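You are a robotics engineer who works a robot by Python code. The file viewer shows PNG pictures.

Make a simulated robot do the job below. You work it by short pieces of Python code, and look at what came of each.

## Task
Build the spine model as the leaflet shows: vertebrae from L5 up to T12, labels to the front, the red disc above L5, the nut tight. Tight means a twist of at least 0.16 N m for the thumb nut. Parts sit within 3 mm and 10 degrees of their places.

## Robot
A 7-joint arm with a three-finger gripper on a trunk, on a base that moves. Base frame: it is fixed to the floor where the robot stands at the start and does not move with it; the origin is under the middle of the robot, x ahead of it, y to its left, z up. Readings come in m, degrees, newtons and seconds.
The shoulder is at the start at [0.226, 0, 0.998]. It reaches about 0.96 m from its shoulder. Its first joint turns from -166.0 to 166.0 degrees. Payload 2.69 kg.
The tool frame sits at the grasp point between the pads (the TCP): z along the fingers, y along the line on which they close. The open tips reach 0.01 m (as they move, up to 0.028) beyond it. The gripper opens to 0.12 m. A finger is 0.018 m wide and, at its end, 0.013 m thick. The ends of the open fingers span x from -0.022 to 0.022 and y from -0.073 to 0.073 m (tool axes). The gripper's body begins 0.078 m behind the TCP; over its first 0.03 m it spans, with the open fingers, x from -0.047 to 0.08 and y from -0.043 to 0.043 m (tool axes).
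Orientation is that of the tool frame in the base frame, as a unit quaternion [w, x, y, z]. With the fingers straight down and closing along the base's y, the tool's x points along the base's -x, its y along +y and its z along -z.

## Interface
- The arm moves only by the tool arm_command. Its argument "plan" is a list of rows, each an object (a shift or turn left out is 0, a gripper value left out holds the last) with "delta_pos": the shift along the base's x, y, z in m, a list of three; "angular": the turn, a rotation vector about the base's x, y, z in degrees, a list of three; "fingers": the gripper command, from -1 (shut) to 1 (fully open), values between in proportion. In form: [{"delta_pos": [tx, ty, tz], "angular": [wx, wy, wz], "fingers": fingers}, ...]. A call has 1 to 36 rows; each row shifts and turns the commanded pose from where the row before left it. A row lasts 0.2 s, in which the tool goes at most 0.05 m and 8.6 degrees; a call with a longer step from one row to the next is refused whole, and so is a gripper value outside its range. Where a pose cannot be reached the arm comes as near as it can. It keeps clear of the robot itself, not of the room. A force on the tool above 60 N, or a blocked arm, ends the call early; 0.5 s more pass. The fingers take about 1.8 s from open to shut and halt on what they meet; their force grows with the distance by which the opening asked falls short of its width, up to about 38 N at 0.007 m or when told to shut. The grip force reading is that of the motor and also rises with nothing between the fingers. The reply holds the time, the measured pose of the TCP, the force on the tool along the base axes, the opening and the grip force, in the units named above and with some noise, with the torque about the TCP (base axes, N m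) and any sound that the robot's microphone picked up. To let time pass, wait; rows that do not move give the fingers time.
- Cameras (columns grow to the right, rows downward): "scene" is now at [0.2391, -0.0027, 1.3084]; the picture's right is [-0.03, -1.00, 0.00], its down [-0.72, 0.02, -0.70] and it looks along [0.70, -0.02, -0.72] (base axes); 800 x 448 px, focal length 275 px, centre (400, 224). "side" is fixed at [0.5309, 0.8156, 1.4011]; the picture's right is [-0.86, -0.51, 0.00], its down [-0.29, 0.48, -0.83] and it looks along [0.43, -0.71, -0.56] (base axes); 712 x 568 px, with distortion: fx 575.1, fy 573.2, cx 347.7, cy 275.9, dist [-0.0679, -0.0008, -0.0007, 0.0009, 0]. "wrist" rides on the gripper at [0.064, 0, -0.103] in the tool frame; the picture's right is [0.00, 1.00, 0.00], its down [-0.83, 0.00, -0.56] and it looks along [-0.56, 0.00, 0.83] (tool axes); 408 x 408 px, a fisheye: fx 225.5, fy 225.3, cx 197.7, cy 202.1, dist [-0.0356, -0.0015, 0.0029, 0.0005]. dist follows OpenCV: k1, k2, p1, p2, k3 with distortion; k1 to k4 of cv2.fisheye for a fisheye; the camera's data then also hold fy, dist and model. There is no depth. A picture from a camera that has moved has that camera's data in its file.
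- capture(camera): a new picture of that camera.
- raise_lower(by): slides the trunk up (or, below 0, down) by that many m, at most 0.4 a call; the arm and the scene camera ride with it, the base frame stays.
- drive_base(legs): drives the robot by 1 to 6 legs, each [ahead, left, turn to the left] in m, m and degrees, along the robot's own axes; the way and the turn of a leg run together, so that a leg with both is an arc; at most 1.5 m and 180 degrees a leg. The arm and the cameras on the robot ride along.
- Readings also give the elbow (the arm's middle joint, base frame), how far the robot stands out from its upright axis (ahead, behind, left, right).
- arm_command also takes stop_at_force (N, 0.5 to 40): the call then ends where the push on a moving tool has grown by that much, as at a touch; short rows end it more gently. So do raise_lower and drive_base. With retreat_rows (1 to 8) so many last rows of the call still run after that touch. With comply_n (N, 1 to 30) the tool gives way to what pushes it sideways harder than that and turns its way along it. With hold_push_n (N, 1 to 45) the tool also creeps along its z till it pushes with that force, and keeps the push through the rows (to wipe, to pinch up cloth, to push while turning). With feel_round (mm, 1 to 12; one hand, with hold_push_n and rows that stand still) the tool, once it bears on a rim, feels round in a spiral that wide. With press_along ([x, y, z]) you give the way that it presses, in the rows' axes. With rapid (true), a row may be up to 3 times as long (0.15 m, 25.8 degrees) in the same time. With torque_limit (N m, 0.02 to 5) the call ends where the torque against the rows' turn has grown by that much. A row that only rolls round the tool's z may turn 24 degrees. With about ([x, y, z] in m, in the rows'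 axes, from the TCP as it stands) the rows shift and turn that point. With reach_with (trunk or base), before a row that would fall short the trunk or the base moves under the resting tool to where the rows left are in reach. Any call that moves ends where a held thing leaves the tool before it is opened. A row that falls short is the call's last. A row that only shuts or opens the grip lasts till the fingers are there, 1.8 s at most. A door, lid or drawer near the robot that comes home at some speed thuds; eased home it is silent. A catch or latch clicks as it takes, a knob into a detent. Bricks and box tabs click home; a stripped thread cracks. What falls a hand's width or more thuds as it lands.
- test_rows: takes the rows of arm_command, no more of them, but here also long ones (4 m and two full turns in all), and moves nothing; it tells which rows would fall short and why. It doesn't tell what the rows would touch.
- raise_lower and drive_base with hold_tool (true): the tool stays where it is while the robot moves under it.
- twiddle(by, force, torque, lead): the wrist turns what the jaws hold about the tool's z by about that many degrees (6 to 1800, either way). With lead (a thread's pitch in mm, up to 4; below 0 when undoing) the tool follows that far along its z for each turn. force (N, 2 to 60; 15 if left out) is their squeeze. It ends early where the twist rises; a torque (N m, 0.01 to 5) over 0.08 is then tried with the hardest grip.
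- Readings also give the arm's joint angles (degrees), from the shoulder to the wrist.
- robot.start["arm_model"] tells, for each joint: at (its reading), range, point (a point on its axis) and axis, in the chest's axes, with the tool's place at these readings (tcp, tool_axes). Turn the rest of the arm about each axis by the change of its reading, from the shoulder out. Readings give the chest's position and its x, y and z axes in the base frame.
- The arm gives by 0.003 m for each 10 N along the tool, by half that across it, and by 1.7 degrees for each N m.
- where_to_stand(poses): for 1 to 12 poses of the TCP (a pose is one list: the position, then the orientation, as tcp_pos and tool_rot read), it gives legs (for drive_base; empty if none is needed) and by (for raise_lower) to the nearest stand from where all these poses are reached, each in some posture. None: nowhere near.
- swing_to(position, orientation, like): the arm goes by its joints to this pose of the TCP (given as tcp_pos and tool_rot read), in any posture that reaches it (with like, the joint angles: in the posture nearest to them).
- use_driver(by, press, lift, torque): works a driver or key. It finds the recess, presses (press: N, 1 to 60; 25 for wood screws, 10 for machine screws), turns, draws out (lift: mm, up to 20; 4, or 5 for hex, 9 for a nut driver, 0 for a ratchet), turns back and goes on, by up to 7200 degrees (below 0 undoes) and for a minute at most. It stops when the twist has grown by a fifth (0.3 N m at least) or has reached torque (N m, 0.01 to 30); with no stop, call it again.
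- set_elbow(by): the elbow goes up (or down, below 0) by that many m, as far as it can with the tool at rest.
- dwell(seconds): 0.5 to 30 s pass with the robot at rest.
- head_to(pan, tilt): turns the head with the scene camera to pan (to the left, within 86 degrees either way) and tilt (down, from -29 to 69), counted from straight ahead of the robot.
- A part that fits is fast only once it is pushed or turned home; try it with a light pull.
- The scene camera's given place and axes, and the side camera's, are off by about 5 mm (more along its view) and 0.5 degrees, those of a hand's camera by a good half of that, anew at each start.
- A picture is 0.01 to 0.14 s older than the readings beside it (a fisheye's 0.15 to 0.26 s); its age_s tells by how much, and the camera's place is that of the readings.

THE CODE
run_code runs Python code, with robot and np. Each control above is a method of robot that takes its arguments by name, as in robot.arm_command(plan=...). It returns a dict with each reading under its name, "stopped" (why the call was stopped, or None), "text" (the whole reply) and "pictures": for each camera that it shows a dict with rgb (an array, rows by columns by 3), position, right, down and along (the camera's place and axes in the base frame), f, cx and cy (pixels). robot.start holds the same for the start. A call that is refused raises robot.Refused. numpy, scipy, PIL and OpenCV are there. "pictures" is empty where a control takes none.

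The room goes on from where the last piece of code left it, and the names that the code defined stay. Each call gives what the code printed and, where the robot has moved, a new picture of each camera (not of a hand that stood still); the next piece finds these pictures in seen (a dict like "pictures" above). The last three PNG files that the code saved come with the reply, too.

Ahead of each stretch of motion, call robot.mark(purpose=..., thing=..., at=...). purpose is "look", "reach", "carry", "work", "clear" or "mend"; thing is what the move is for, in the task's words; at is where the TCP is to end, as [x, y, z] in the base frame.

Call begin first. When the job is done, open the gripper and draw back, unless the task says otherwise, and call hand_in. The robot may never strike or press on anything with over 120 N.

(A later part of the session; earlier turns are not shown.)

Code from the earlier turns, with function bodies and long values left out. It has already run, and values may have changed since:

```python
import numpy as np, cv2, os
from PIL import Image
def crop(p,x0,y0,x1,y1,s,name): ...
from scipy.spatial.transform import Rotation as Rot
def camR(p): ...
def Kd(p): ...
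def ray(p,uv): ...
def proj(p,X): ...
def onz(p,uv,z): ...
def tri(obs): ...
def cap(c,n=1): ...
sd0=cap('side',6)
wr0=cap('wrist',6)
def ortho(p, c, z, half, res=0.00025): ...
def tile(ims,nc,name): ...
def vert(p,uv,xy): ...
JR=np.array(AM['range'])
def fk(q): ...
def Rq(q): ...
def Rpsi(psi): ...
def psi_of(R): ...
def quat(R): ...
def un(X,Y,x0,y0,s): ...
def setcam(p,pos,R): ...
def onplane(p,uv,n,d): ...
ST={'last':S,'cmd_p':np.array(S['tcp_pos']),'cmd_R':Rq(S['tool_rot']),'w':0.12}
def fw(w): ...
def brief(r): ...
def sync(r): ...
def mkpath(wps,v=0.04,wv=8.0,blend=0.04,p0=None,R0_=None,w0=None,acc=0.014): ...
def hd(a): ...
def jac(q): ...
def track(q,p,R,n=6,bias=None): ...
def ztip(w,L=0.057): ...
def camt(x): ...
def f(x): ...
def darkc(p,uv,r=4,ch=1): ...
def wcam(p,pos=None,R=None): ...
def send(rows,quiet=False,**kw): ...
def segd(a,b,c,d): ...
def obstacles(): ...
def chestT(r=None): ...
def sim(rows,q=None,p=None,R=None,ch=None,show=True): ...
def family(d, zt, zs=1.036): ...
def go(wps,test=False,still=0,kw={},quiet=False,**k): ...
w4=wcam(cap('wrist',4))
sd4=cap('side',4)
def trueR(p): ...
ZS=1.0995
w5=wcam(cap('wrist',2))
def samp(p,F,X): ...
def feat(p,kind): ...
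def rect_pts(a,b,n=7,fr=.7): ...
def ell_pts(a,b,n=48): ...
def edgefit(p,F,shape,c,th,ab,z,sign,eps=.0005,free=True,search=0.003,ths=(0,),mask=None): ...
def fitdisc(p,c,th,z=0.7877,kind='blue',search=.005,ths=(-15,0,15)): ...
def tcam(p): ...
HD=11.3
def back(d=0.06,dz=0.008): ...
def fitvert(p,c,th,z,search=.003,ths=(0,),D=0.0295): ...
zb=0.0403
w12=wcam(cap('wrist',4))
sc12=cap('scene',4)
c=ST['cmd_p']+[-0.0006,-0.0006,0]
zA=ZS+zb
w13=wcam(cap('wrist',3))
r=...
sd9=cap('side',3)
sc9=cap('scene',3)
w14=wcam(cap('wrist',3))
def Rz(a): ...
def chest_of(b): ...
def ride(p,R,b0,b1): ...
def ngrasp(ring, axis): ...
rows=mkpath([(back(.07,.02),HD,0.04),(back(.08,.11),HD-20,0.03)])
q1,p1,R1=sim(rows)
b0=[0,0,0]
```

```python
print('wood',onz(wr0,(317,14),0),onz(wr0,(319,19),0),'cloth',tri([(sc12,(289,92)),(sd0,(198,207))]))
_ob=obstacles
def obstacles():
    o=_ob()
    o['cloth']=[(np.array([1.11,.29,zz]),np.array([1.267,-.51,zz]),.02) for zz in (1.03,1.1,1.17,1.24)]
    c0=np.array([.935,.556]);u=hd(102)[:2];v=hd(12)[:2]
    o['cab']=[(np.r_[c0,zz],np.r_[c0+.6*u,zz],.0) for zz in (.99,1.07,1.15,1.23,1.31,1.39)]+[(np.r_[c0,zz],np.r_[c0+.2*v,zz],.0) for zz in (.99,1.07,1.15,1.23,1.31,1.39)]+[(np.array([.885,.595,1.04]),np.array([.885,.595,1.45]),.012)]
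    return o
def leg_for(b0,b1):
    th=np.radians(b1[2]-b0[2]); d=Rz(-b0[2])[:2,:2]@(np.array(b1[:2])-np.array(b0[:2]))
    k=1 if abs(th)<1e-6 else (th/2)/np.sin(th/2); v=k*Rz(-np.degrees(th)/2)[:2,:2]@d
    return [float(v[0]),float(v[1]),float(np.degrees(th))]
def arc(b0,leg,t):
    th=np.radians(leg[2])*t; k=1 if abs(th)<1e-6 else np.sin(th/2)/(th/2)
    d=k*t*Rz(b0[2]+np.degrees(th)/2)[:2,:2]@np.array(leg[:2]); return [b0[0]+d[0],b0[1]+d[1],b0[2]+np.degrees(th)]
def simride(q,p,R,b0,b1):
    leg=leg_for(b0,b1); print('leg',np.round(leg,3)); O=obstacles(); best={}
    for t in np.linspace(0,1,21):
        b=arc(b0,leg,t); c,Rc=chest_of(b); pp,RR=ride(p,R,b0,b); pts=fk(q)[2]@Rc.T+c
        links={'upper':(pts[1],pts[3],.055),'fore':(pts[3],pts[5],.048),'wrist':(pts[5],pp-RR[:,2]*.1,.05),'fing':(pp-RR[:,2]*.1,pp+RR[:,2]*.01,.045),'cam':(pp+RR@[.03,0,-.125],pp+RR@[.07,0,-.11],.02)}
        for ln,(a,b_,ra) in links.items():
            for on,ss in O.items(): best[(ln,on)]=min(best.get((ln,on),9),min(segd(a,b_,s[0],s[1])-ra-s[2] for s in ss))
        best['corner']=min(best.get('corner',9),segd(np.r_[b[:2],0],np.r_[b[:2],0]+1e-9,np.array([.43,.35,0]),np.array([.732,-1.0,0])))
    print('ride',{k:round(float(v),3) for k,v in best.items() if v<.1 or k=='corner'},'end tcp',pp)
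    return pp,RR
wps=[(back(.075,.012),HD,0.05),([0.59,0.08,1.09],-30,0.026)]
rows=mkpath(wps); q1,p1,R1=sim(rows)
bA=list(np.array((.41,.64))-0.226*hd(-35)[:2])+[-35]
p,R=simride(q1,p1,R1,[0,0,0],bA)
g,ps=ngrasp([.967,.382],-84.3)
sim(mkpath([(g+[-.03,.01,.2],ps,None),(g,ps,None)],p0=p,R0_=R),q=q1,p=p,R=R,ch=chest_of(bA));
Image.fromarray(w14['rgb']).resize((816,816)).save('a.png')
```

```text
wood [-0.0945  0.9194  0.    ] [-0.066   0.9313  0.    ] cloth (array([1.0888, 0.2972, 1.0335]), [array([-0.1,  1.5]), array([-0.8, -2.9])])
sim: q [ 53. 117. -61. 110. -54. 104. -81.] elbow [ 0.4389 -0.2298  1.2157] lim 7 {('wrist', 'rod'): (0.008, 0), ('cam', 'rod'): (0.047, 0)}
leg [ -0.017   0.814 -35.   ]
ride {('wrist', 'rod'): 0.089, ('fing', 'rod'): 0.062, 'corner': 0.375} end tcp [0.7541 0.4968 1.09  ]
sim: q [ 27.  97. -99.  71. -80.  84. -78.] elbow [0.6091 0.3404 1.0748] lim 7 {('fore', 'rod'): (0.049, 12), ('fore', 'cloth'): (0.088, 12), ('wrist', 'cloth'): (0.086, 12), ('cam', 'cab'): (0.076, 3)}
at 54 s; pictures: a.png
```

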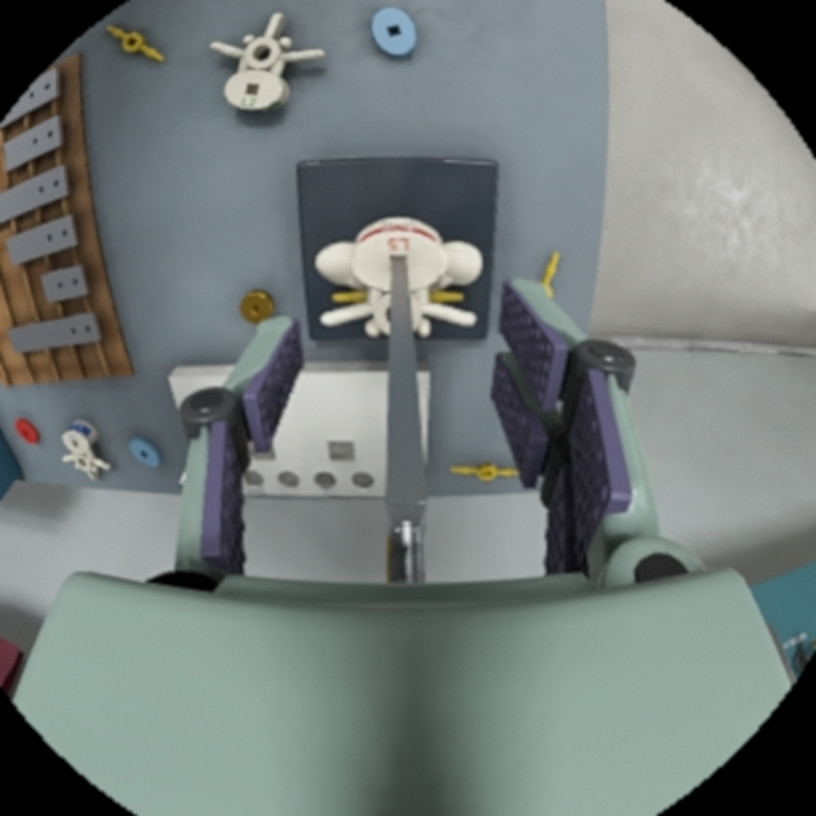

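```python
robot.mark(purpose='look',thing='floor to the left, on the way to the nerve',at=[float(x) for x in ST['cmd_p']])
r=robot.head_to(pan=75,tilt=45); ST['last']=r
scL=cap('scene',2); crop(scL,0,0,800,448,1.7,'a.png'); crop(wr0,270,0,408,110,7,'b.png')
print(scL['position'],proj(scL,[-.08,.925,0]),proj(scL,[.225,.77,0]))
```

```text
[0.1778 0.081  1.3478] [313.0803 303.1518] [374.353  315.4506]
at 56 s; pictures: scene, wrist, side, a.png, b.png
```

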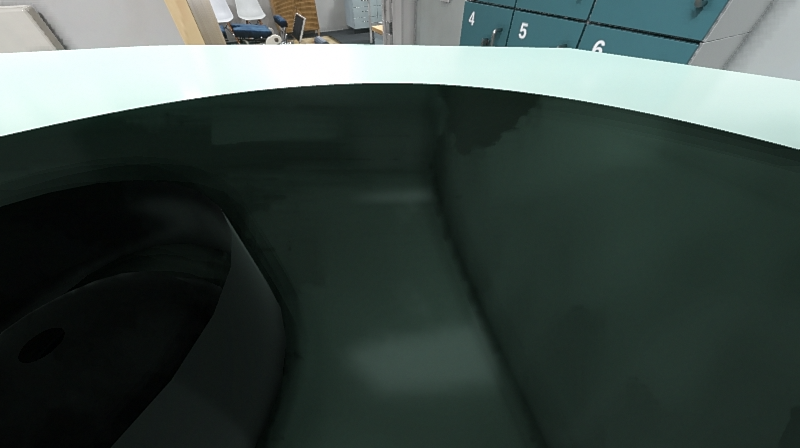

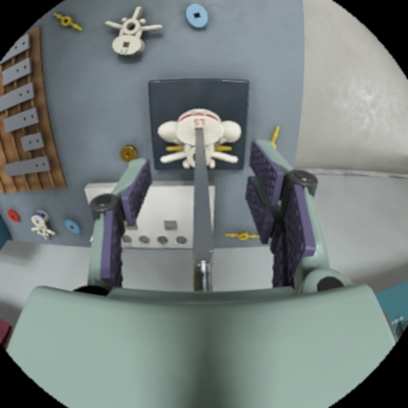

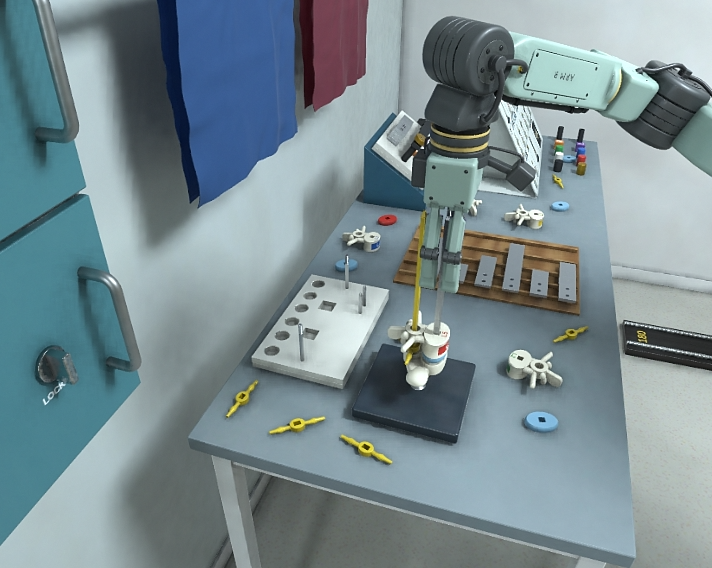

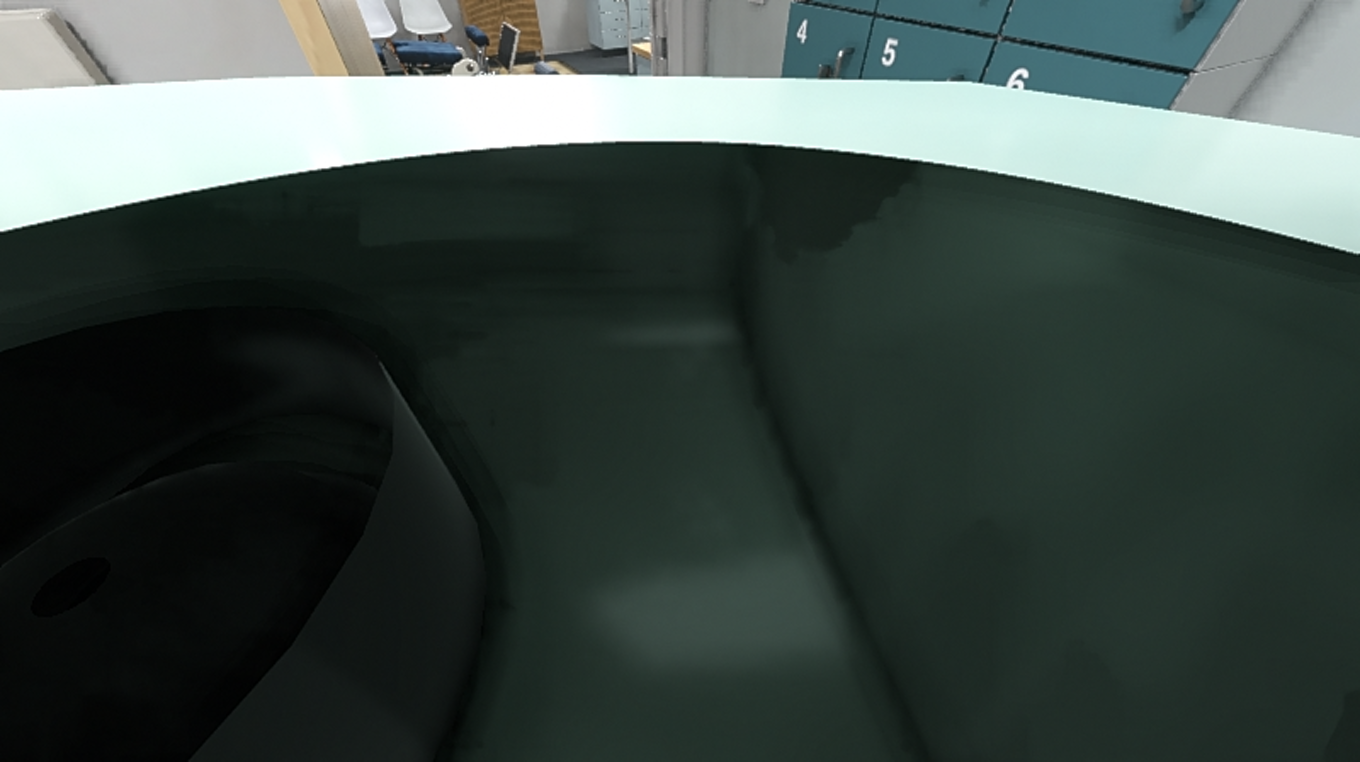

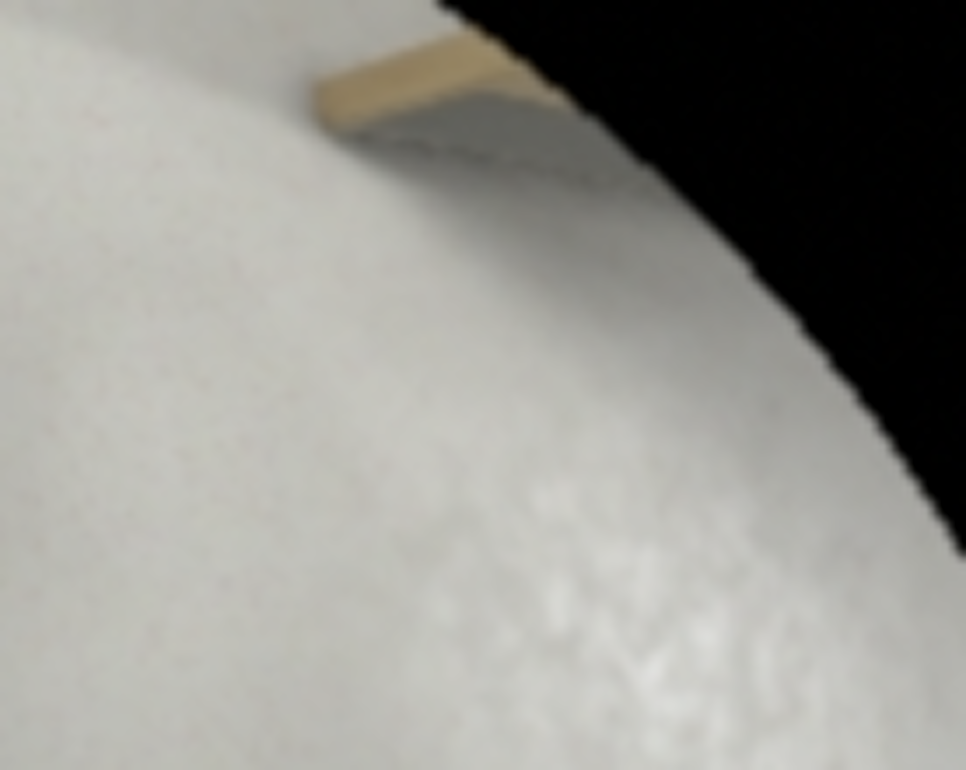

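```python
for uv in [(270,3),(295,10),(315,15),(317,18),(330,20.5),(345,23.5),(362,26)]: print(uv,onz(wr0,uv,0))
for uv in [(185,44),(205,44),(227,44),(165,0),(390,44),(460,44),(65,48),(25,6)]:
    v=ray(scL,uv); print(uv,'bearing %.1f elev %.1f'%(np.degrees(np.arctan2(v[1],v[0])),np.degrees(np.arcsin(v[2]))), scL['position']+v*(0.925-scL['position'][1])/v[1])
print(ST['last']['stands out'])
crop(w4,0,30,110,330,4,'a.png'); crop(w12,260,0,408,408,3,'b.png')
```

```text
(270, 3) [-0.0878  0.6534  0.    ]
(295, 10) [-0.0788  0.7885  0.    ]
(315, 15) [-0.0837  0.9067  0.    ]
(317, 18) [-0.0683  0.9188  0.    ]
(330, 20.5) [-0.0811  1.003   0.    ]
(345, 23.5) [-0.1002  1.1084  0.    ]
(362, 26) [-0.1359  1.2416  0.    ]
(185, 44) bearing 108.7 elev -9.8 [-0.1076  0.925   1.1945]
(205, 44) bearing 106.1 elev -10.0 [-0.0666  0.925   1.1923]
(227, 44) bearing 103.2 elev -10.3 [-0.0201  0.925   1.1898]
(165, 0) bearing 108.6 elev -4.8 [-0.1062  0.925   1.2734]
(390, 44) bearing 76.7 elev -11.7 [0.3771 0.925  1.1684]
(460, 44) bearing 64.4 elev -11.5 [0.5827 0.925  1.1573]
(65, 48) bearing 121.3 elev -8.5 [-0.3361  0.925   1.1995]
(25, 6) bearing 122.0 elev -4.4 [-0.35    0.925   1.2706]
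[0.784, 0.306, 0.306, 0.306]
at 56 s; pictures: a.png, b.png
```

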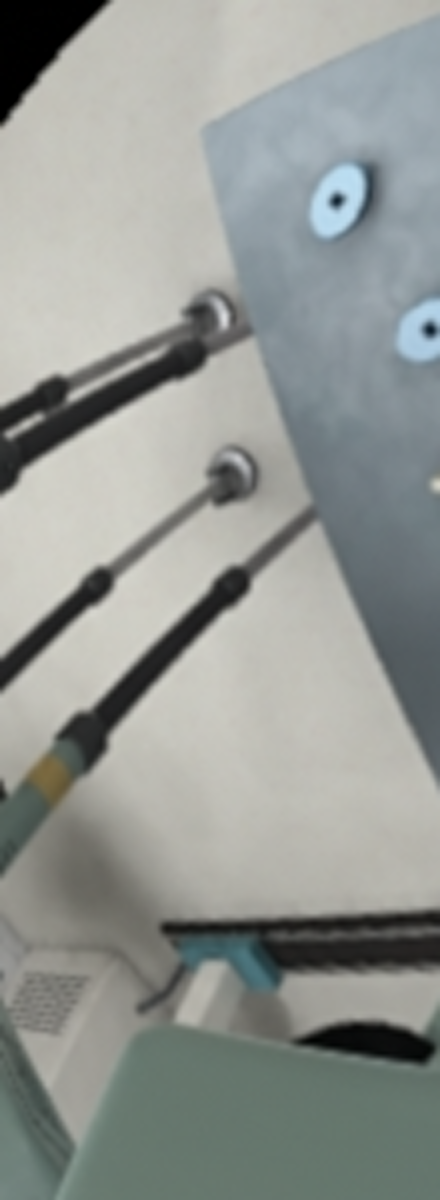

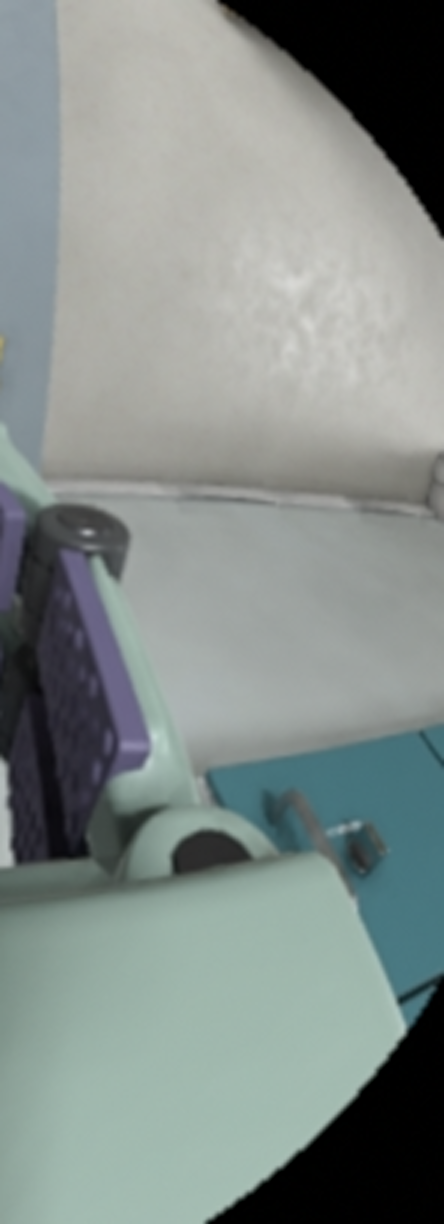

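```python
def simhold(q,p,R,b0,legs):
    b=list(b0); O=obstacles(); best={}; lim=999; q=np.array(q,float)
    for leg in legs:
        for t in np.linspace(0,1,16)[1:]:
            bb=arc(b,leg,t); c,Rc=chest_of(bb); q=track(q,Rc.T@(p-c),Rc.T@R,3); pts=fk(q)[2]@Rc.T+c
            lim=min(lim,(q-JR[:,0]).min(),(JR[:,1]-q).min())
            for ln,(a,b_,ra) in {'upper':(pts[1],pts[3],.055),'fore':(pts[3],pts[5],.048)}.items():
                for on,ss in O.items(): best[(ln,on)]=min(best.get((ln,on),9),min(segd(a,b_,s[0],s[1])-ra-s[2] for s in ss))
            best['table']=min(best.get('table',9),segd(np.r_[bb[:2],0],np.r_[bb[:2],0]+1e-9,np.array([.43,.35,0]),np.array([.732,-1.0,0])))
            best['post']=min(best.get('post',9),np.hypot(bb[0]+.068,bb[1]-.919))
        b=bb
    print('hold: q',np.round(q),'lim',round(lim),'elbow',pts[3],{k:round(float(v),3) for k,v in best.items() if v<.1 or k in('table','post')},'base',np.round(b,3))
    return q,b
wps=[(back(.075,.012),HD,0.05),([0.66,0.35,1.05],-25,0.035),([0.73,0.42,1.05],-55,0.028)]
rows=mkpath(wps); q1,p1,R1=sim(rows)
for legs in ([[.05,.46,0],[.15,.15,0]],[[.05,.46,0],[.15,.12,10]]):
    q2,b=simhold(q1,p1,R1,[0,0,0],legs)
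    sim(mkpath([(g+[-.04,.015,.16],ps,None),(g,ps,None)],p0=p1,R0_=R1),q=q2,p=p1,R=R1,ch=chest_of(b));
```

```text
sim: q [-19. 114. -96.  39. -70. 105. -66.] elbow [0.525  0.1411 1.1804] lim 7 {('wrist', 'rod'): (0.008, 0), ('cam', 'rod'): (0.047, 0)}
hold: q [ 94. 105. -58. 117. -61. 110. -92.] lim 5 elbow [0.4335 0.2657 1.1471] {'table': 0.347, 'post': 0.409} base [0.2  0.61 0.  ]
sim: q [ 65.  94. -93.  79. -86.  87. -71.] elbow [0.6119 0.3003 1.0566] lim 6 {('upper', 'rod'): (0.079, 11), ('fore', 'rod'): (0.025, 10), ('fore', 'cloth'): (0.088, 11), ('wrist', 'cloth'): (0.086, 11)}
hold: q [102. 103. -59. 113. -64. 112. -95.] lim 3 elbow [0.4288 0.2848 1.1377] {'table': 0.341, 'post': 0.415} base [ 0.189  0.592 10.   ]
sim: q [ 73.  92. -91.  73. -88.  89. -76.] elbow [0.6084 0.3284 1.0454] lim 4 {('fore', 'rod'): (0.042, 11), ('fore', 'cloth'): (0.088, 11), ('wrist', 'cloth'): (0.086, 11)}
at 56 s; pictures: none, as the robot has not moved
```

```python
robot.mark(purpose='reach',thing='nerve',at=[float(x) for x in g])
r=robot.head_to(pan=-5,tilt=45); ST['last']=r
r=go(wps)
pre=np.array(r['tcp_pos'])
r=robot.drive_base(legs=[[.05,.46,0],[.15,.12,10]],hold_tool=True); ST['last']=r; brief(r); print(np.array(r['tcp_pos'])-pre, r['stands out'])
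w15=wcam(cap('wrist',3))
Image.fromarray(ortho(w15,[.87,.385],0.7887,0.15,0.0003)).save('a.png')
```

```text
t 61.0 tcp [0.7302, 0.4205, 1.0517] psi -55.28 tilt [-0.2   0.11] F [0.5, 0.0, 0.4] M [-0.02, 0.0, -0.04] w 0.0275 gf 0.1 stopped None
   q [-18.9, 114.0, -95.2, 39.1, -70.4, 105.3, -65.2] elbow [0.5264, 0.1409, 1.1796] base [-0.0007, 0.0015, -0.0] chestz 1.0364
    ["joints allow a turn about the tool's z of: [240.0, -100.0]"]
   cmd [0.73 0.42 1.05] -55.00 read-cmd [0.2 0.5 1.7]
t 74.9 tcp [0.7289, 0.4233, 1.051] psi -54.77 tilt [-0.05  0.15] F [-0.3, -0.3, -0.5] M [0.02, 0.03, -0.04] w 0.0275 gf 0.0 stopped None
   q [101.8, 102.7, -58.5, 113.0, -64.1, 112.5, -95.0] elbow [0.4303, 0.2841, 1.1308] base [0.1882, 0.5887, 10.0] chestz 1.0369
[-0.0013  0.0028 -0.0007] [0.551, 0.306, 0.306, 0.416]
at 75 s; pictures: scene, wrist, side, a.png
```

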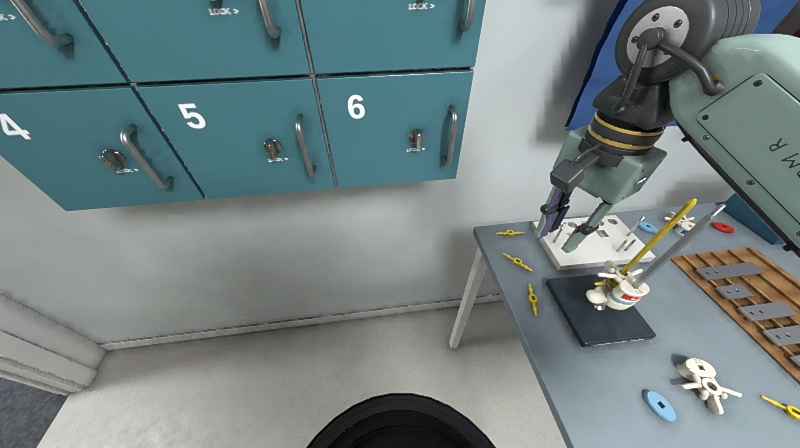

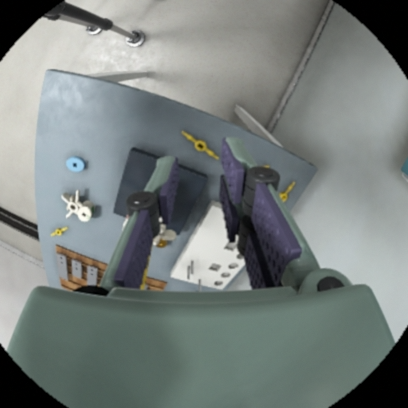

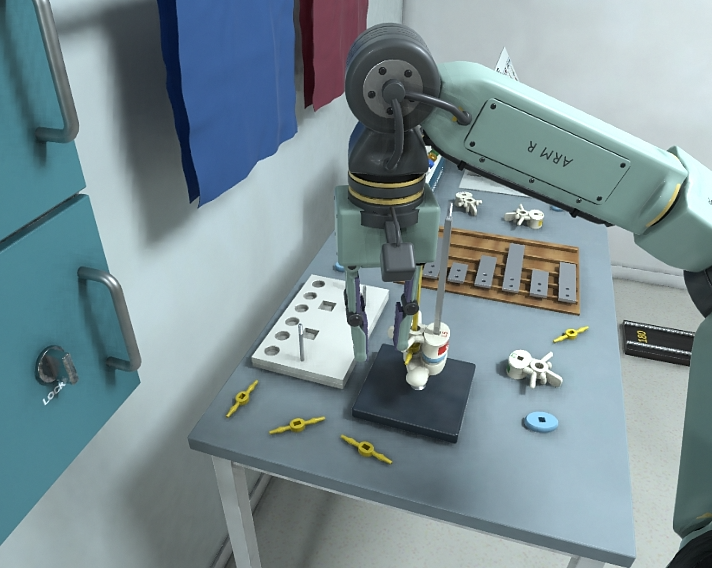

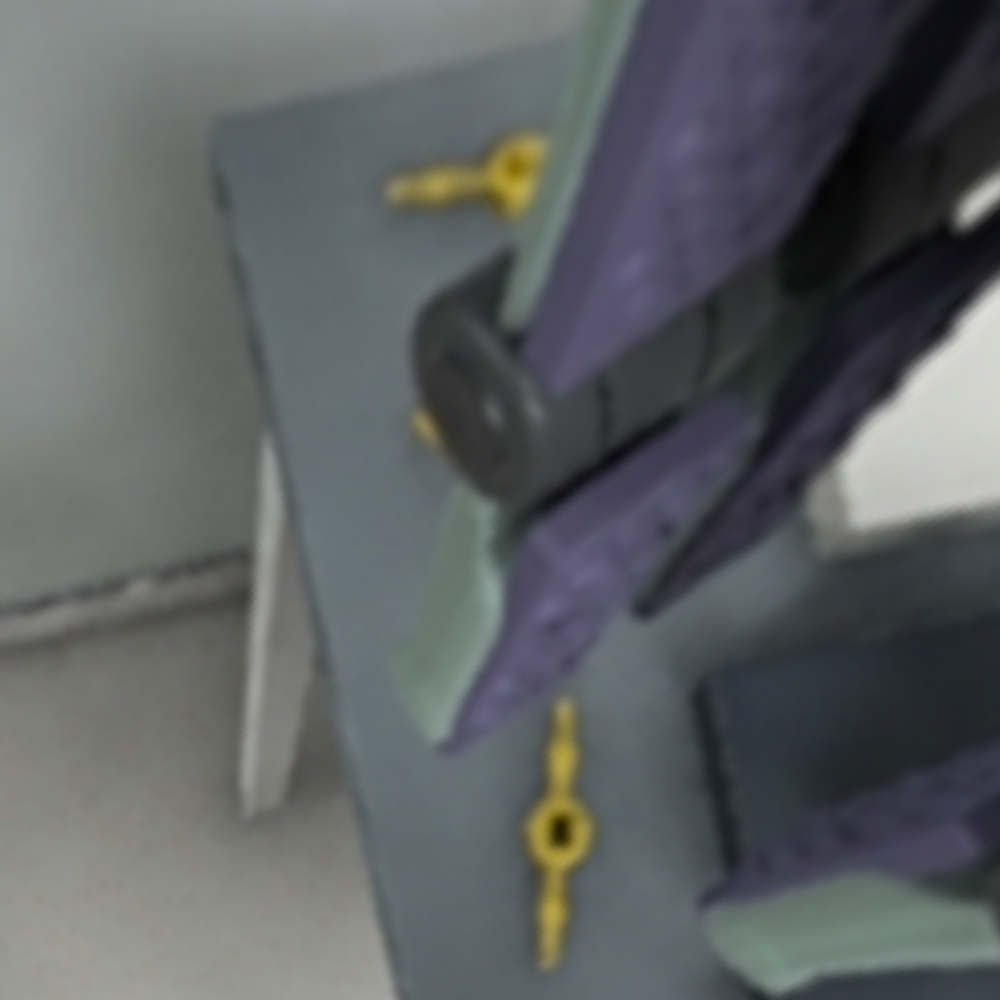

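```python
ST['cmd_p']=ST['cmd_p']+np.array([-0.0013,0.0035,-0.0005])
wps=[(g+[-.04,.015,.15],ps,0.022),(g+[0,0,.055],ps,0.018)]
sim(mkpath(wps+[(g,ps,None)]))
r=go(wps,still=1)
w16=wcam(cap('wrist',3))
def fitnerve(p,c,th,z=0.7887,search=.005,ths=(-10,0,10)):
    # th: heading of the arms. ring outline + hole + arm line
    F=feat(p,'yel')
    h=edgefit(p,feat(p,'G'),rect_pts,c,th,(.005,.0035),z,1,search=search,ths=ths)
    s=np.r_[np.arange(-.036,-.013,.002),np.arange(.014,.037,.002)]; t=np.arange(-.009,.00901,.0003); u=hd(h['th'])[:2]; n=hd(h['th']+90)[:2]; off=[];ok=[]
    for si in s:
        X=np.c_[h['c']+si*u+t[:,None]*n,np.full(len(t),z-.0045 if p['along'][2]<0 else z+.0045)]; v=samp(p,F,X); w=np.clip(v-(v.max()+v.min())/2,0,None)
        off.append((w*t).sum()/w.sum()); ok.append(v.max()-v.min()>50)
    off=np.array(off);ok=np.array(ok); k=np.polyfit(s[ok],off[ok],1)
    h['tha']=h['th']+np.degrees(np.arctan(k[0])); h['off']=k[1]; h['n']=int(ok.sum()); return h
fn=fitnerve(w16,[.967,.382],-84.3); print(fn)
Image.fromarray(ortho(w16,fn['c'],0.7887,0.05,0.00015)).save('a.png')
```

```text
sim: q [ 73.  91. -90.  72. -89.  90. -76.] elbow [0.6082 0.3317 1.0419] lim 3 {('fore', 'rod'): (0.044, 11), ('fore', 'cloth'): (0.088, 11), ('wrist', 'cloth'): (0.086, 11)}
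t 77.6 tcp [0.9691, 0.356, 0.8634] psi -94.13 tilt [0.09 0.24] F [0.0, 0.2, 0.0] M [0.02, 0.0, 0.0] w 0.0187 gf 0.0 stopped None
   q [72.2, 99.3, -93.4, 70.8, -79.9, 89.8, -77.4] elbow [0.6096, 0.3355, 1.0927] base [0.1882, 0.5887, 10.0] chestz 1.0374
    ["joints allow a turn about the tool's z of: [260.0, -90.0]"]
   cmd [0.969  0.3558 0.862 ] -94.30 read-cmd [0.1 0.2 1.4]
{'c': array([0.9695, 0.3826]), 'th': np.float64(-83.97231309503243), 'ab': array([0.0047, 0.0031]), 'score': np.float64(5.4226613612996015), 'tha': np.float64(-84.55339713324958), 'off': np.float64(-0.0004904375102582032), 'n': 24}
at 78 s; pictures: scene, wrist, side, a.png
```

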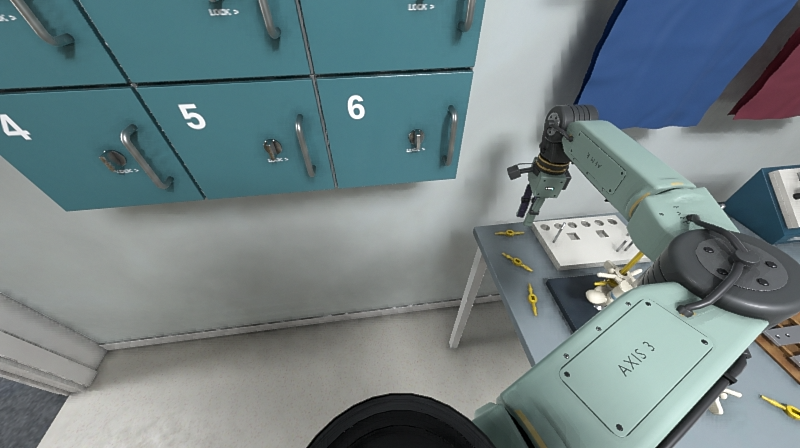

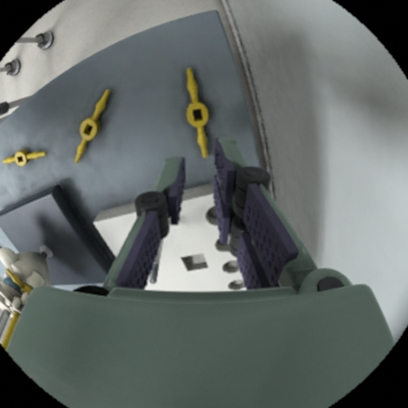

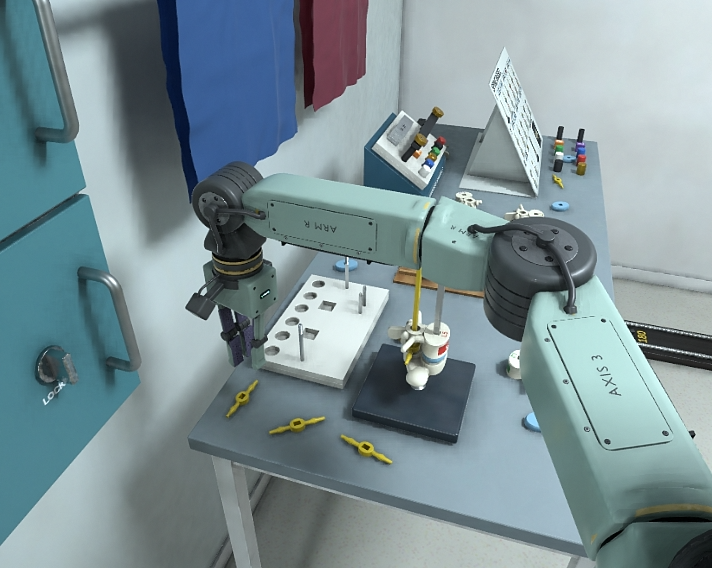

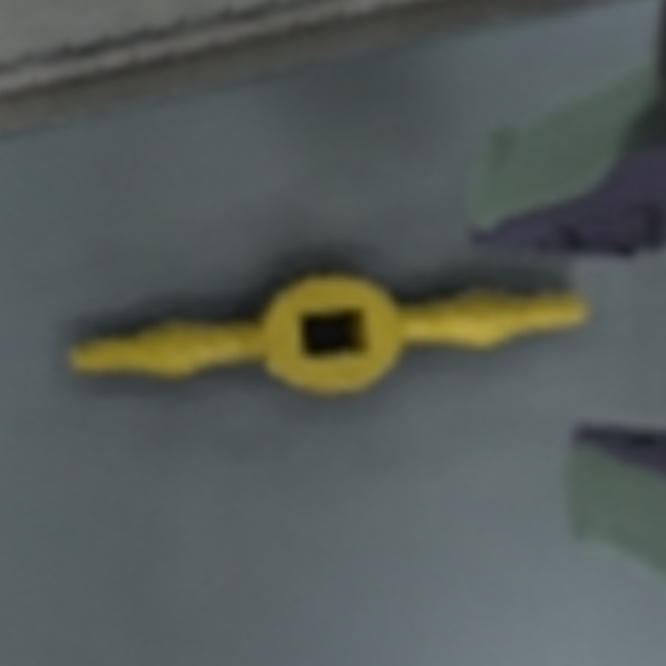

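```python
def pick_nerve(fn,axis):
    g,ps=ngrasp(fn['c'],axis)
    robot.mark(purpose='reach',thing='nerve',at=[float(x) for x in g])
    go([(g+[0,0,.025],ps,0.018),(g+[0,0,.0035],ps,0.018)],v=0.022,blend=.015,acc=.008,quiet=True)
    z0=ST['cmd_p'][2]
    r=send([{'delta_pos':[0,0,-0.001]} for i in range(9)],stop_at_force=2.5)
    assert r['stopped']
    import re
    row=int(re.search(r'row (\d+)',r['stopped']).group(1)); ST['cmd_p'][2]=0.5*ST['cmd_p'][2]+0.5*(z0-0.001*(row-1.2))
    print('touch z',ST['cmd_p'][2],'row',row)
    ST['touch']=ST['cmd_p'][2]
    r=send([{'delta_pos':[0,0,0.0003],'fingers':fw(0.012)},{'fingers':fw(0.0055)},{'delta_pos':[0,0,0]}])
    w=cap('wrist',3); h=fitnerve(tcam(w),[.026,-.004],-10,z=0.0188,search=.003,ths=(0,)); print(h)
    crop(w,140,60,260,220,5,'a.png'); return h
hn=pick_nerve(fn,fn['tha'])
```

```text
t 80.6 tcp [0.9718, 0.3544, 0.8074] psi -94.13 tilt [0.17 0.16] F [-0.1, 1.0, 0.3] M [0.03, -0.02, -0.01] w 0.0187 gf 0.1 stopped stopped in row 6: the force on the tool changed by as much as was asked; the commanded pose now lies on the row's line, as far along as the tool got
   q [72.0, 95.2, -96.3, 71.3, -82.8, 85.6, -77.0] elbow [0.6096, 0.3341, 1.0634] base [0.1882, 0.5887, 10.0] chestz 1.0374
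    ["joints allow a turn about the tool's z of: [250.0, -90.0]", "stopped in row 6: the force on the tool changed by as much as was asked; the commanded pose now lies on the row's line, as far along as the tool got"]
   cmd [0.9715 0.3564 0.806 ] -94.55 read-cmd [ 0.3 -2.   1.4]
touch z 0.8058500000000001 row 6
t 82.2 tcp [0.9704, 0.3555, 0.8094] psi -94.62 tilt [0.17 0.16] F [0.3, 0.2, 1.1] M [0.03, -0.01, -0.02] w 0.0089 gf 26.5 stopped None
   q [72.0, 95.3, -96.3, 71.3, -82.8, 85.6, -76.6] elbow [0.6096, 0.3341, 1.0634] base [0.1882, 0.5887, 10.0] chestz 1.0367
    ['mean force: [-0.15, -0.14, 0.17]', "joints allow a turn about the tool's z of: [250.0, -90.0]"]
   cmd [0.9715 0.3564 0.8062] -94.55 read-cmd [-1.1 -0.9  3.2]
{'c': array([ 0.0269, -0.0039]), 'th': np.float64(-8.315586542332277), 'ab': array([0.0048, 0.0032]), 'score': np.float64(5.3846228646290255), 'tha': np.float64(-8.979733648435937), 'off': np.float64(-0.0005622236040402964), 'n': 14}
at 82 s; pictures: scene, wrist, side, a.png
```

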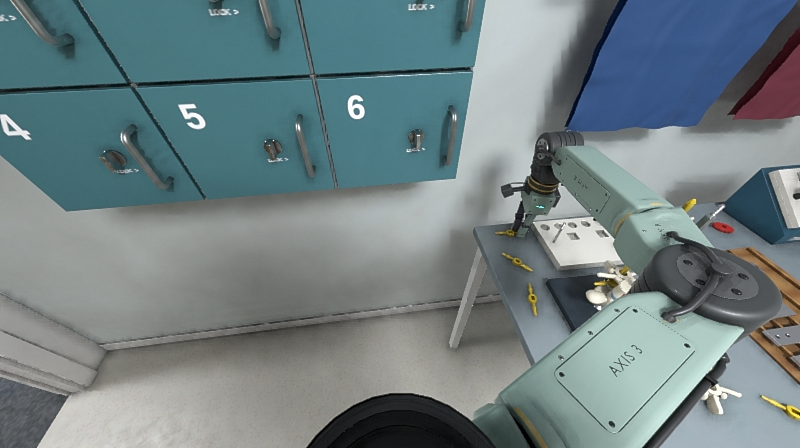

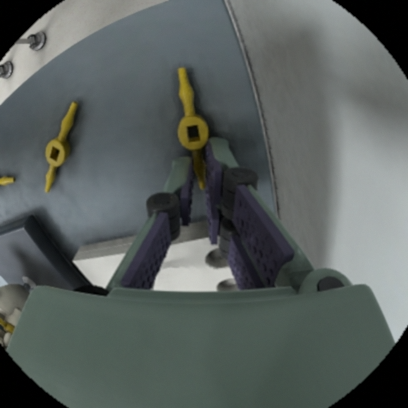

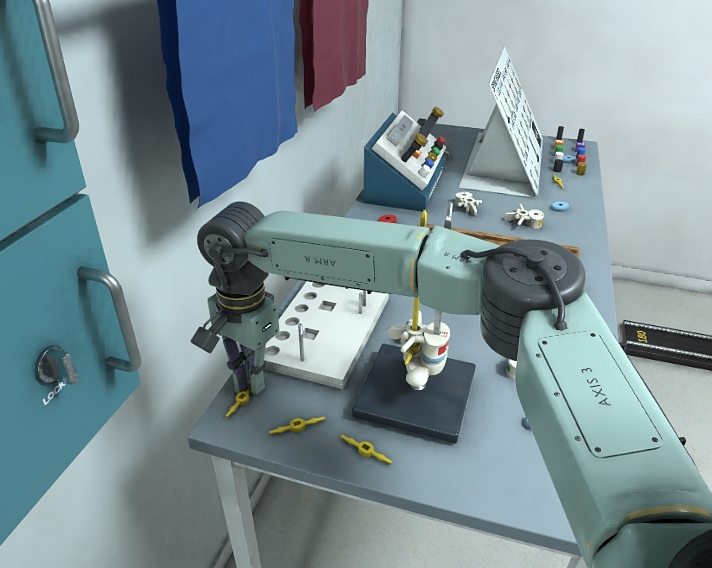

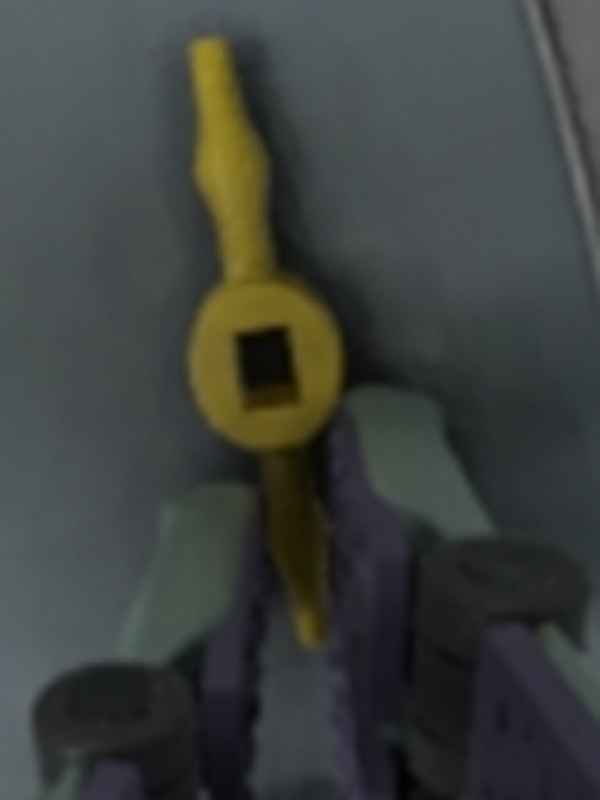

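```python
ROD=np.array([0.7368,0.2389]); CORD=ROD+0.0298*hd(11.3)[:2]
def nerve_target(h,z=1.132):
    ps=HD-90+h['tha']; R=Rpsi(ps); t=np.r_[CORD,0]-R@np.r_[h['c'],0]; t[2]=z; return t,ps
t,ps=nerve_target(hn); print(t,ps)
p=ST['cmd_p']
wps=[([p[0]-.005,p[1]+.005,0.98],ps,None),([0.87,0.32,1.135],ps,None),(t+[.01,.01,.008],ps,None),(t,ps,None)]
sim(mkpath(wps,blend=.06))
robot.mark(purpose='carry',thing='nerve',at=[float(t[0]),float(t[1]),1.029])
r=go(wps,blend=.06,still=1)
def look_nerve():
    w=wcam(cap('wrist',4)); uv=proj(w,np.r_[ROD,ZS]); print('pred stud',uv,'cord',proj(w,np.r_[CORD,1.084]))
    h=fitnerve(tcam(w),[.026,-.004],-9,z=0.0188,search=.002,ths=(0,)); print(h)
    crop(w,135,100,215,160,14,'a.png'); return w,h
w17,hn2=look_nerve()
```

```text
[0.771 0.218 1.132] -87.67973364843594
sim: q [  97.  118.  -75.   66.  -69.  113. -105.] elbow [0.4609 0.3216 1.2126] lim 1 {('fore', 'rod'): (0.046, 0), ('fore', 'cloth'): (0.088, 0), ('wrist', 'cloth'): (0.084, 0)}
16 would fall short: row 11, 12, 13, 14 (row 11: the arm would meet the robot's body; short by 0.038 m and 0.0 degrees; another posture of the arm reaches the last pose; with reach_with the robot looks for a place from which the rows are in reach)
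Traceback (most recent call last):
  File "code47", line 10, in <module>
    r=go(wps,blend=.06,still=1)
  File "code19", line 8, in go
    if 'every row is in reach' not in tx: raise RuntimeError('not in reach')
                                          ^^^^^^^^^^^^^^^^^^^^^^^^^^^^^^^^^^
RuntimeError: not in reach
at 82 s; pictures: scene, wrist, side
```

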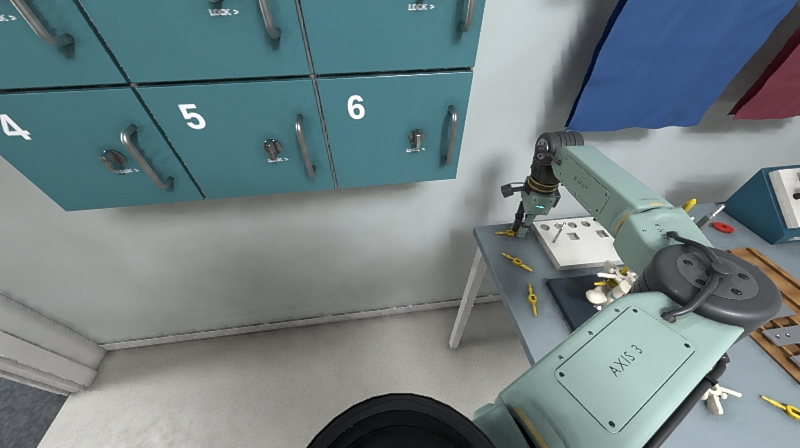

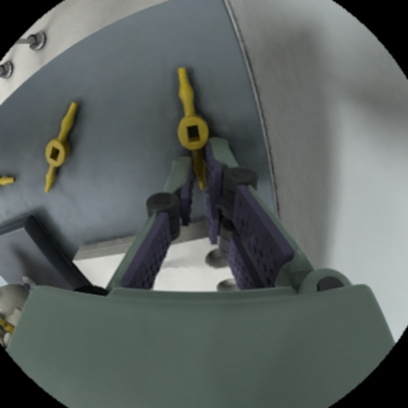

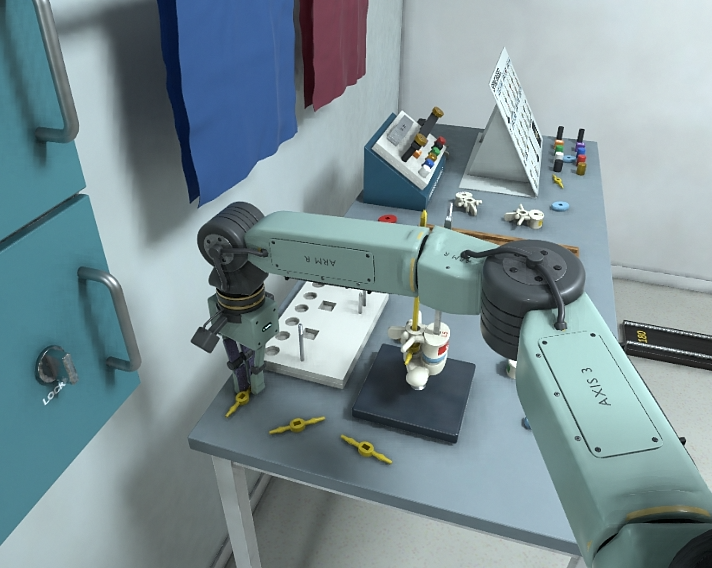

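```python
def base(): return list(ST['last']['robot x, y, heading'])
def drive(b1,hold=False):
    b0=base(); pre=np.array(ST['last']['tcp_pos']); leg=leg_for(b0,b1)
    r=robot.drive_base(legs=[leg],hold_tool=hold) if hold else robot.drive_base(legs=[leg]); ST['last']=r; brief(r)
    if hold: ST['cmd_p']=ST['cmd_p']+np.array(r['tcp_pos'])-pre
    else:
        p,R=ride(ST['cmd_p'],ST['cmd_R'],b0,base()); ST['cmd_R']=R; ST['cmd_p']=p
    print('   cmd',ST['cmd_p'],'%.2f'%psi_of(ST['cmd_R']),'read-cmd',np.round((np.array(r['tcp_pos'])-ST['cmd_p'])*1000,1))
    return r
p=ST['cmd_p']
wps=[([p[0]-.005,p[1]+.005,0.98],ps,None),([0.84,0.35,1.10],ps,None)]
q1,p1,R1=sim(mkpath(wps,blend=.06))
bM=[0.07,0.45,-10]
q2,b=simhold(q1,p1,R1,base(),[leg_for(base(),bM)])
wps2=[([0.81,0.30,1.138],ps,None),(t+[.005,.012,.006],ps,None),(t,ps,None)]
sim(mkpath(wps2,p0=p1,R0_=R1,v=.03),q=q2,p=p1,R=R1,ch=chest_of(b))
r=go(wps,blend=.06)
r=drive(bM,hold=True)
r=go(wps2,v=.03,still=1)
w17,hn2=look_nerve() if 'look_nerve' in globals() else (None,None)
```

```text
sim: q [ 89. 117. -75.  80. -64. 108. -83.] elbow [0.5014 0.3295 1.2099] lim 7 {('fore', 'rod'): (0.046, 0), ('fore', 'cloth'): (0.088, 0), ('wrist', 'cloth'): (0.084, 0)}
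hold: q [ 38. 122. -85.  71. -61. 104. -63.] lim 2 elbow [0.5235 0.2104 1.2299] {'table': 0.333, 'post': 0.423} base [  0.07   0.45 -10.  ]
sim: q [ 57. 123. -78.  75. -60. 108. -75.] elbow [0.4402 0.1493 1.2382] lim 0 {}
t 84.8 tcp [0.8389, 0.3488, 1.103] psi -87.73 tilt [0.24 0.09] F [0.1, -0.2, 0.3] M [-0.02, 0.01, 0.0] w 0.0089 gf 26.7 stopped None
   q [87.8, 112.0, -68.3, 80.3, -70.0, 113.3, -81.1] elbow [0.509, 0.3191, 1.1831] base [0.1882, 0.5887, 10.0] chestz 1.0365
    ["joints allow a turn about the tool's z of: [10.0, -90.0]"]
   cmd [0.84 0.35 1.1 ] -87.68 read-cmd [-1.1 -1.2  3. ]
t 89.1 tcp [0.8393, 0.3519, 1.103] psi -87.73 tilt [0.08 0.08] F [0.1, 0.3, 0.1] M [0.0, 0.01, -0.03] w 0.0089 gf 26.8 stopped None
   q [37.3, 117.2, -77.9, 70.9, -67.0, 108.9, -61.8] elbow [0.533, 0.2075, 1.2096] base [0.0693, 0.4541, -10.2] chestz 1.0371
   cmd [0.8404 0.3531 1.1   ] -87.68 read-cmd [-1.1 -1.2  3. ]
t 90.9 tcp [0.7695, 0.2144, 1.1362] psi -87.73 tilt [0.16 0.17] F [0.0, -0.8, 0.4] M [0.04, -0.04, -0.02] w 0.0089 gf 26.9 stopped None
   q [56.0, 117.3, -70.8, 74.5, -66.5, 113.7, -73.9] elbow [0.4506, 0.1446, 1.2123] base [0.0692, 0.4541, -10.2] chestz 1.0372
    ["joints allow a turn about the tool's z of: [250.0, -90.0]"]
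   cmd [0.771 0.218 1.132] -87.68 read-cmd [-1.5 -3.6  4.2]
at 91 s; pictures: scene, wrist, side
```

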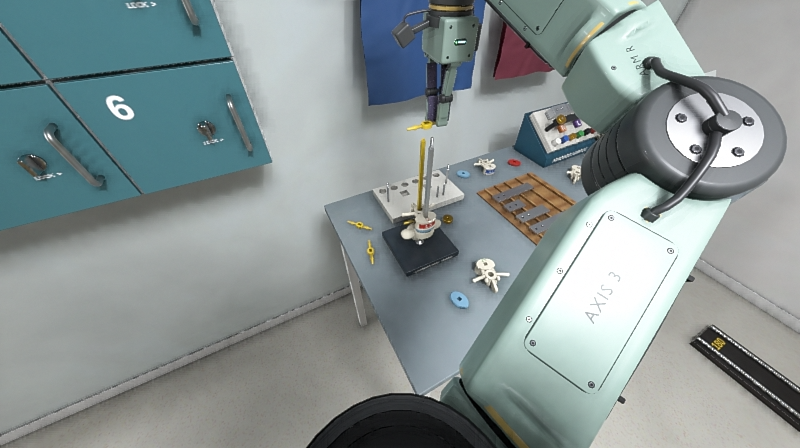

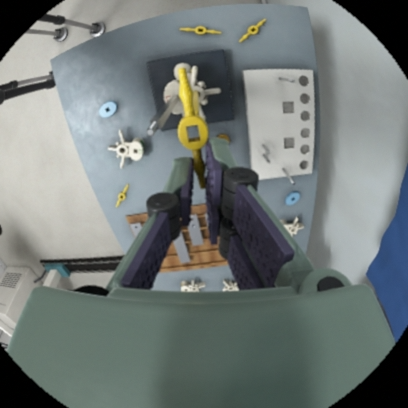

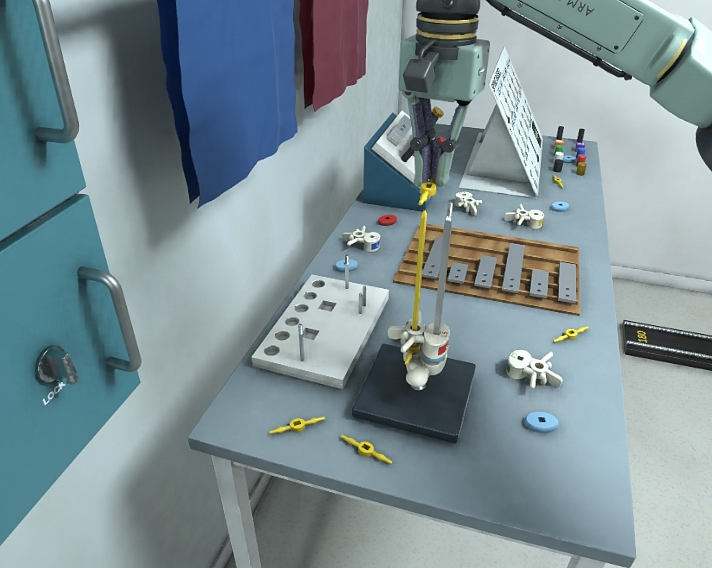

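```python
osd=un(566,582,380,130,8)-proj(sd4,np.r_[ROD,ZS]); print(osd)
def look_nerve():
    w=wcam(cap('wrist',4)); s=cap('side',4); uv=proj(w,np.r_[ROD,ZS]); print('pred stud',uv,'cord',proj(w,np.r_[CORD,1.084]))
    h=fitnerve(tcam(w),[.026,-.004],-9,z=0.0188,search=.002,ths=(0,)); print(h)
    H=ST['cmd_p']+ST['cmd_R']@np.r_[h['c'],.0188]; us=proj(s,H)+osd; uo=darkc(s,darkc(s,us,4,0),3.2,0); print('ring side pred',us,'obs',uo)
    crop(w,135,100,215,160,14,'a.png'); crop(s,400,170,460,230,14,'b.png'); return w,s,h,uo
w17,s17,hn2,uo=look_nerve()
print('ref',darkc(sd4,(426,186),3.2,0),un(373,452,380,130,8))
```

```text
[ 0.7657 -1.2168]
pred stud [147.6498 135.3877] cord [193.7291 121.6254]
{'c': array([ 0.0269, -0.004 ]), 'th': np.float64(-8.835456673431935), 'ab': array([0.0049, 0.0034]), 'score': np.float64(5.545871442769843), 'tha': np.float64(-9.116480502039636), 'off': np.float64(-0.00041197211604981557), 'n': 23}
Traceback (most recent call last):
  File "code49", line 8, in <module>
    w17,s17,hn2,uo=look_nerve()
                   ~~~~~~~~~~^^
  File "code49", line 6, in look_nerve
    H=ST['cmd_p']+ST['cmd_R']@np.r_[h['c'],.0188]; us=proj(s,H)+osd; uo=darkc(s,darkc(s,us,4,0),3.2,0); print('ring side pred',us,'obs',uo)
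                                                                        ~~~~~^^^^^^^^^^^^^^^^^^^^^^^^^
  File "code10", line 16, in darkc
    x0,y0=int(round(u))-r-2,int(round(v))-r-2; a=im[y0:y0+2*r+5,x0:x0+2*r+5]; yy,xx=np.mgrid[y0:y0+2*r+5,x0:x0+2*r+5]
                                                 ~~^^^^^^^^^^^^^^^^^^^^^^^^^
TypeError: slice indices must be integers or None or have an __index__ method
at 91 s; pictures: none, as the robot has not moved
```

```python
def look_nerve():
    w=wcam(cap('wrist',4)); s=cap('side',4); uv=proj(w,np.r_[ROD,ZS]); print('pred stud',uv,'cord',proj(w,np.r_[CORD,1.084]))
    h=fitnerve(tcam(w),[.026,-.004],-9,z=0.0188,search=.002,ths=(0,)); print(h)
    H=ST['cmd_p']+ST['cmd_R']@np.r_[h['c'],.0188]; us=proj(s,H)+osd; uo=darkc(s,darkc(s,us,4,0),3,0); print('ring side pred',us,'obs',uo)
    crop(w,135,100,215,160,14,'a.png'); crop(s,400,170,460,230,14,'b.png'); return w,s,h,uo
w17,s17,hn2,uo=look_nerve()
print('ref',darkc(sd4,(426,186),3,0),un(373,452,380,130,8))
```

```text
pred stud [147.6498 135.3877] cord [193.7291 121.6254]
{'c': array([ 0.0269, -0.004 ]), 'th': np.float64(-8.76504437884661), 'ab': array([0.0049, 0.0034]), 'score': np.float64(5.721687219438059), 'tha': np.float64(-9.13450464281749), 'off': np.float64(-0.00039334907297687626), 'n': 24}
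ring side pred [426.2067 187.903 ] obs [428.6584 185.0996]
ref [425.8819 186.0432] [426.1875 186.0625]
at 91 s; pictures: a.png, b.png
```

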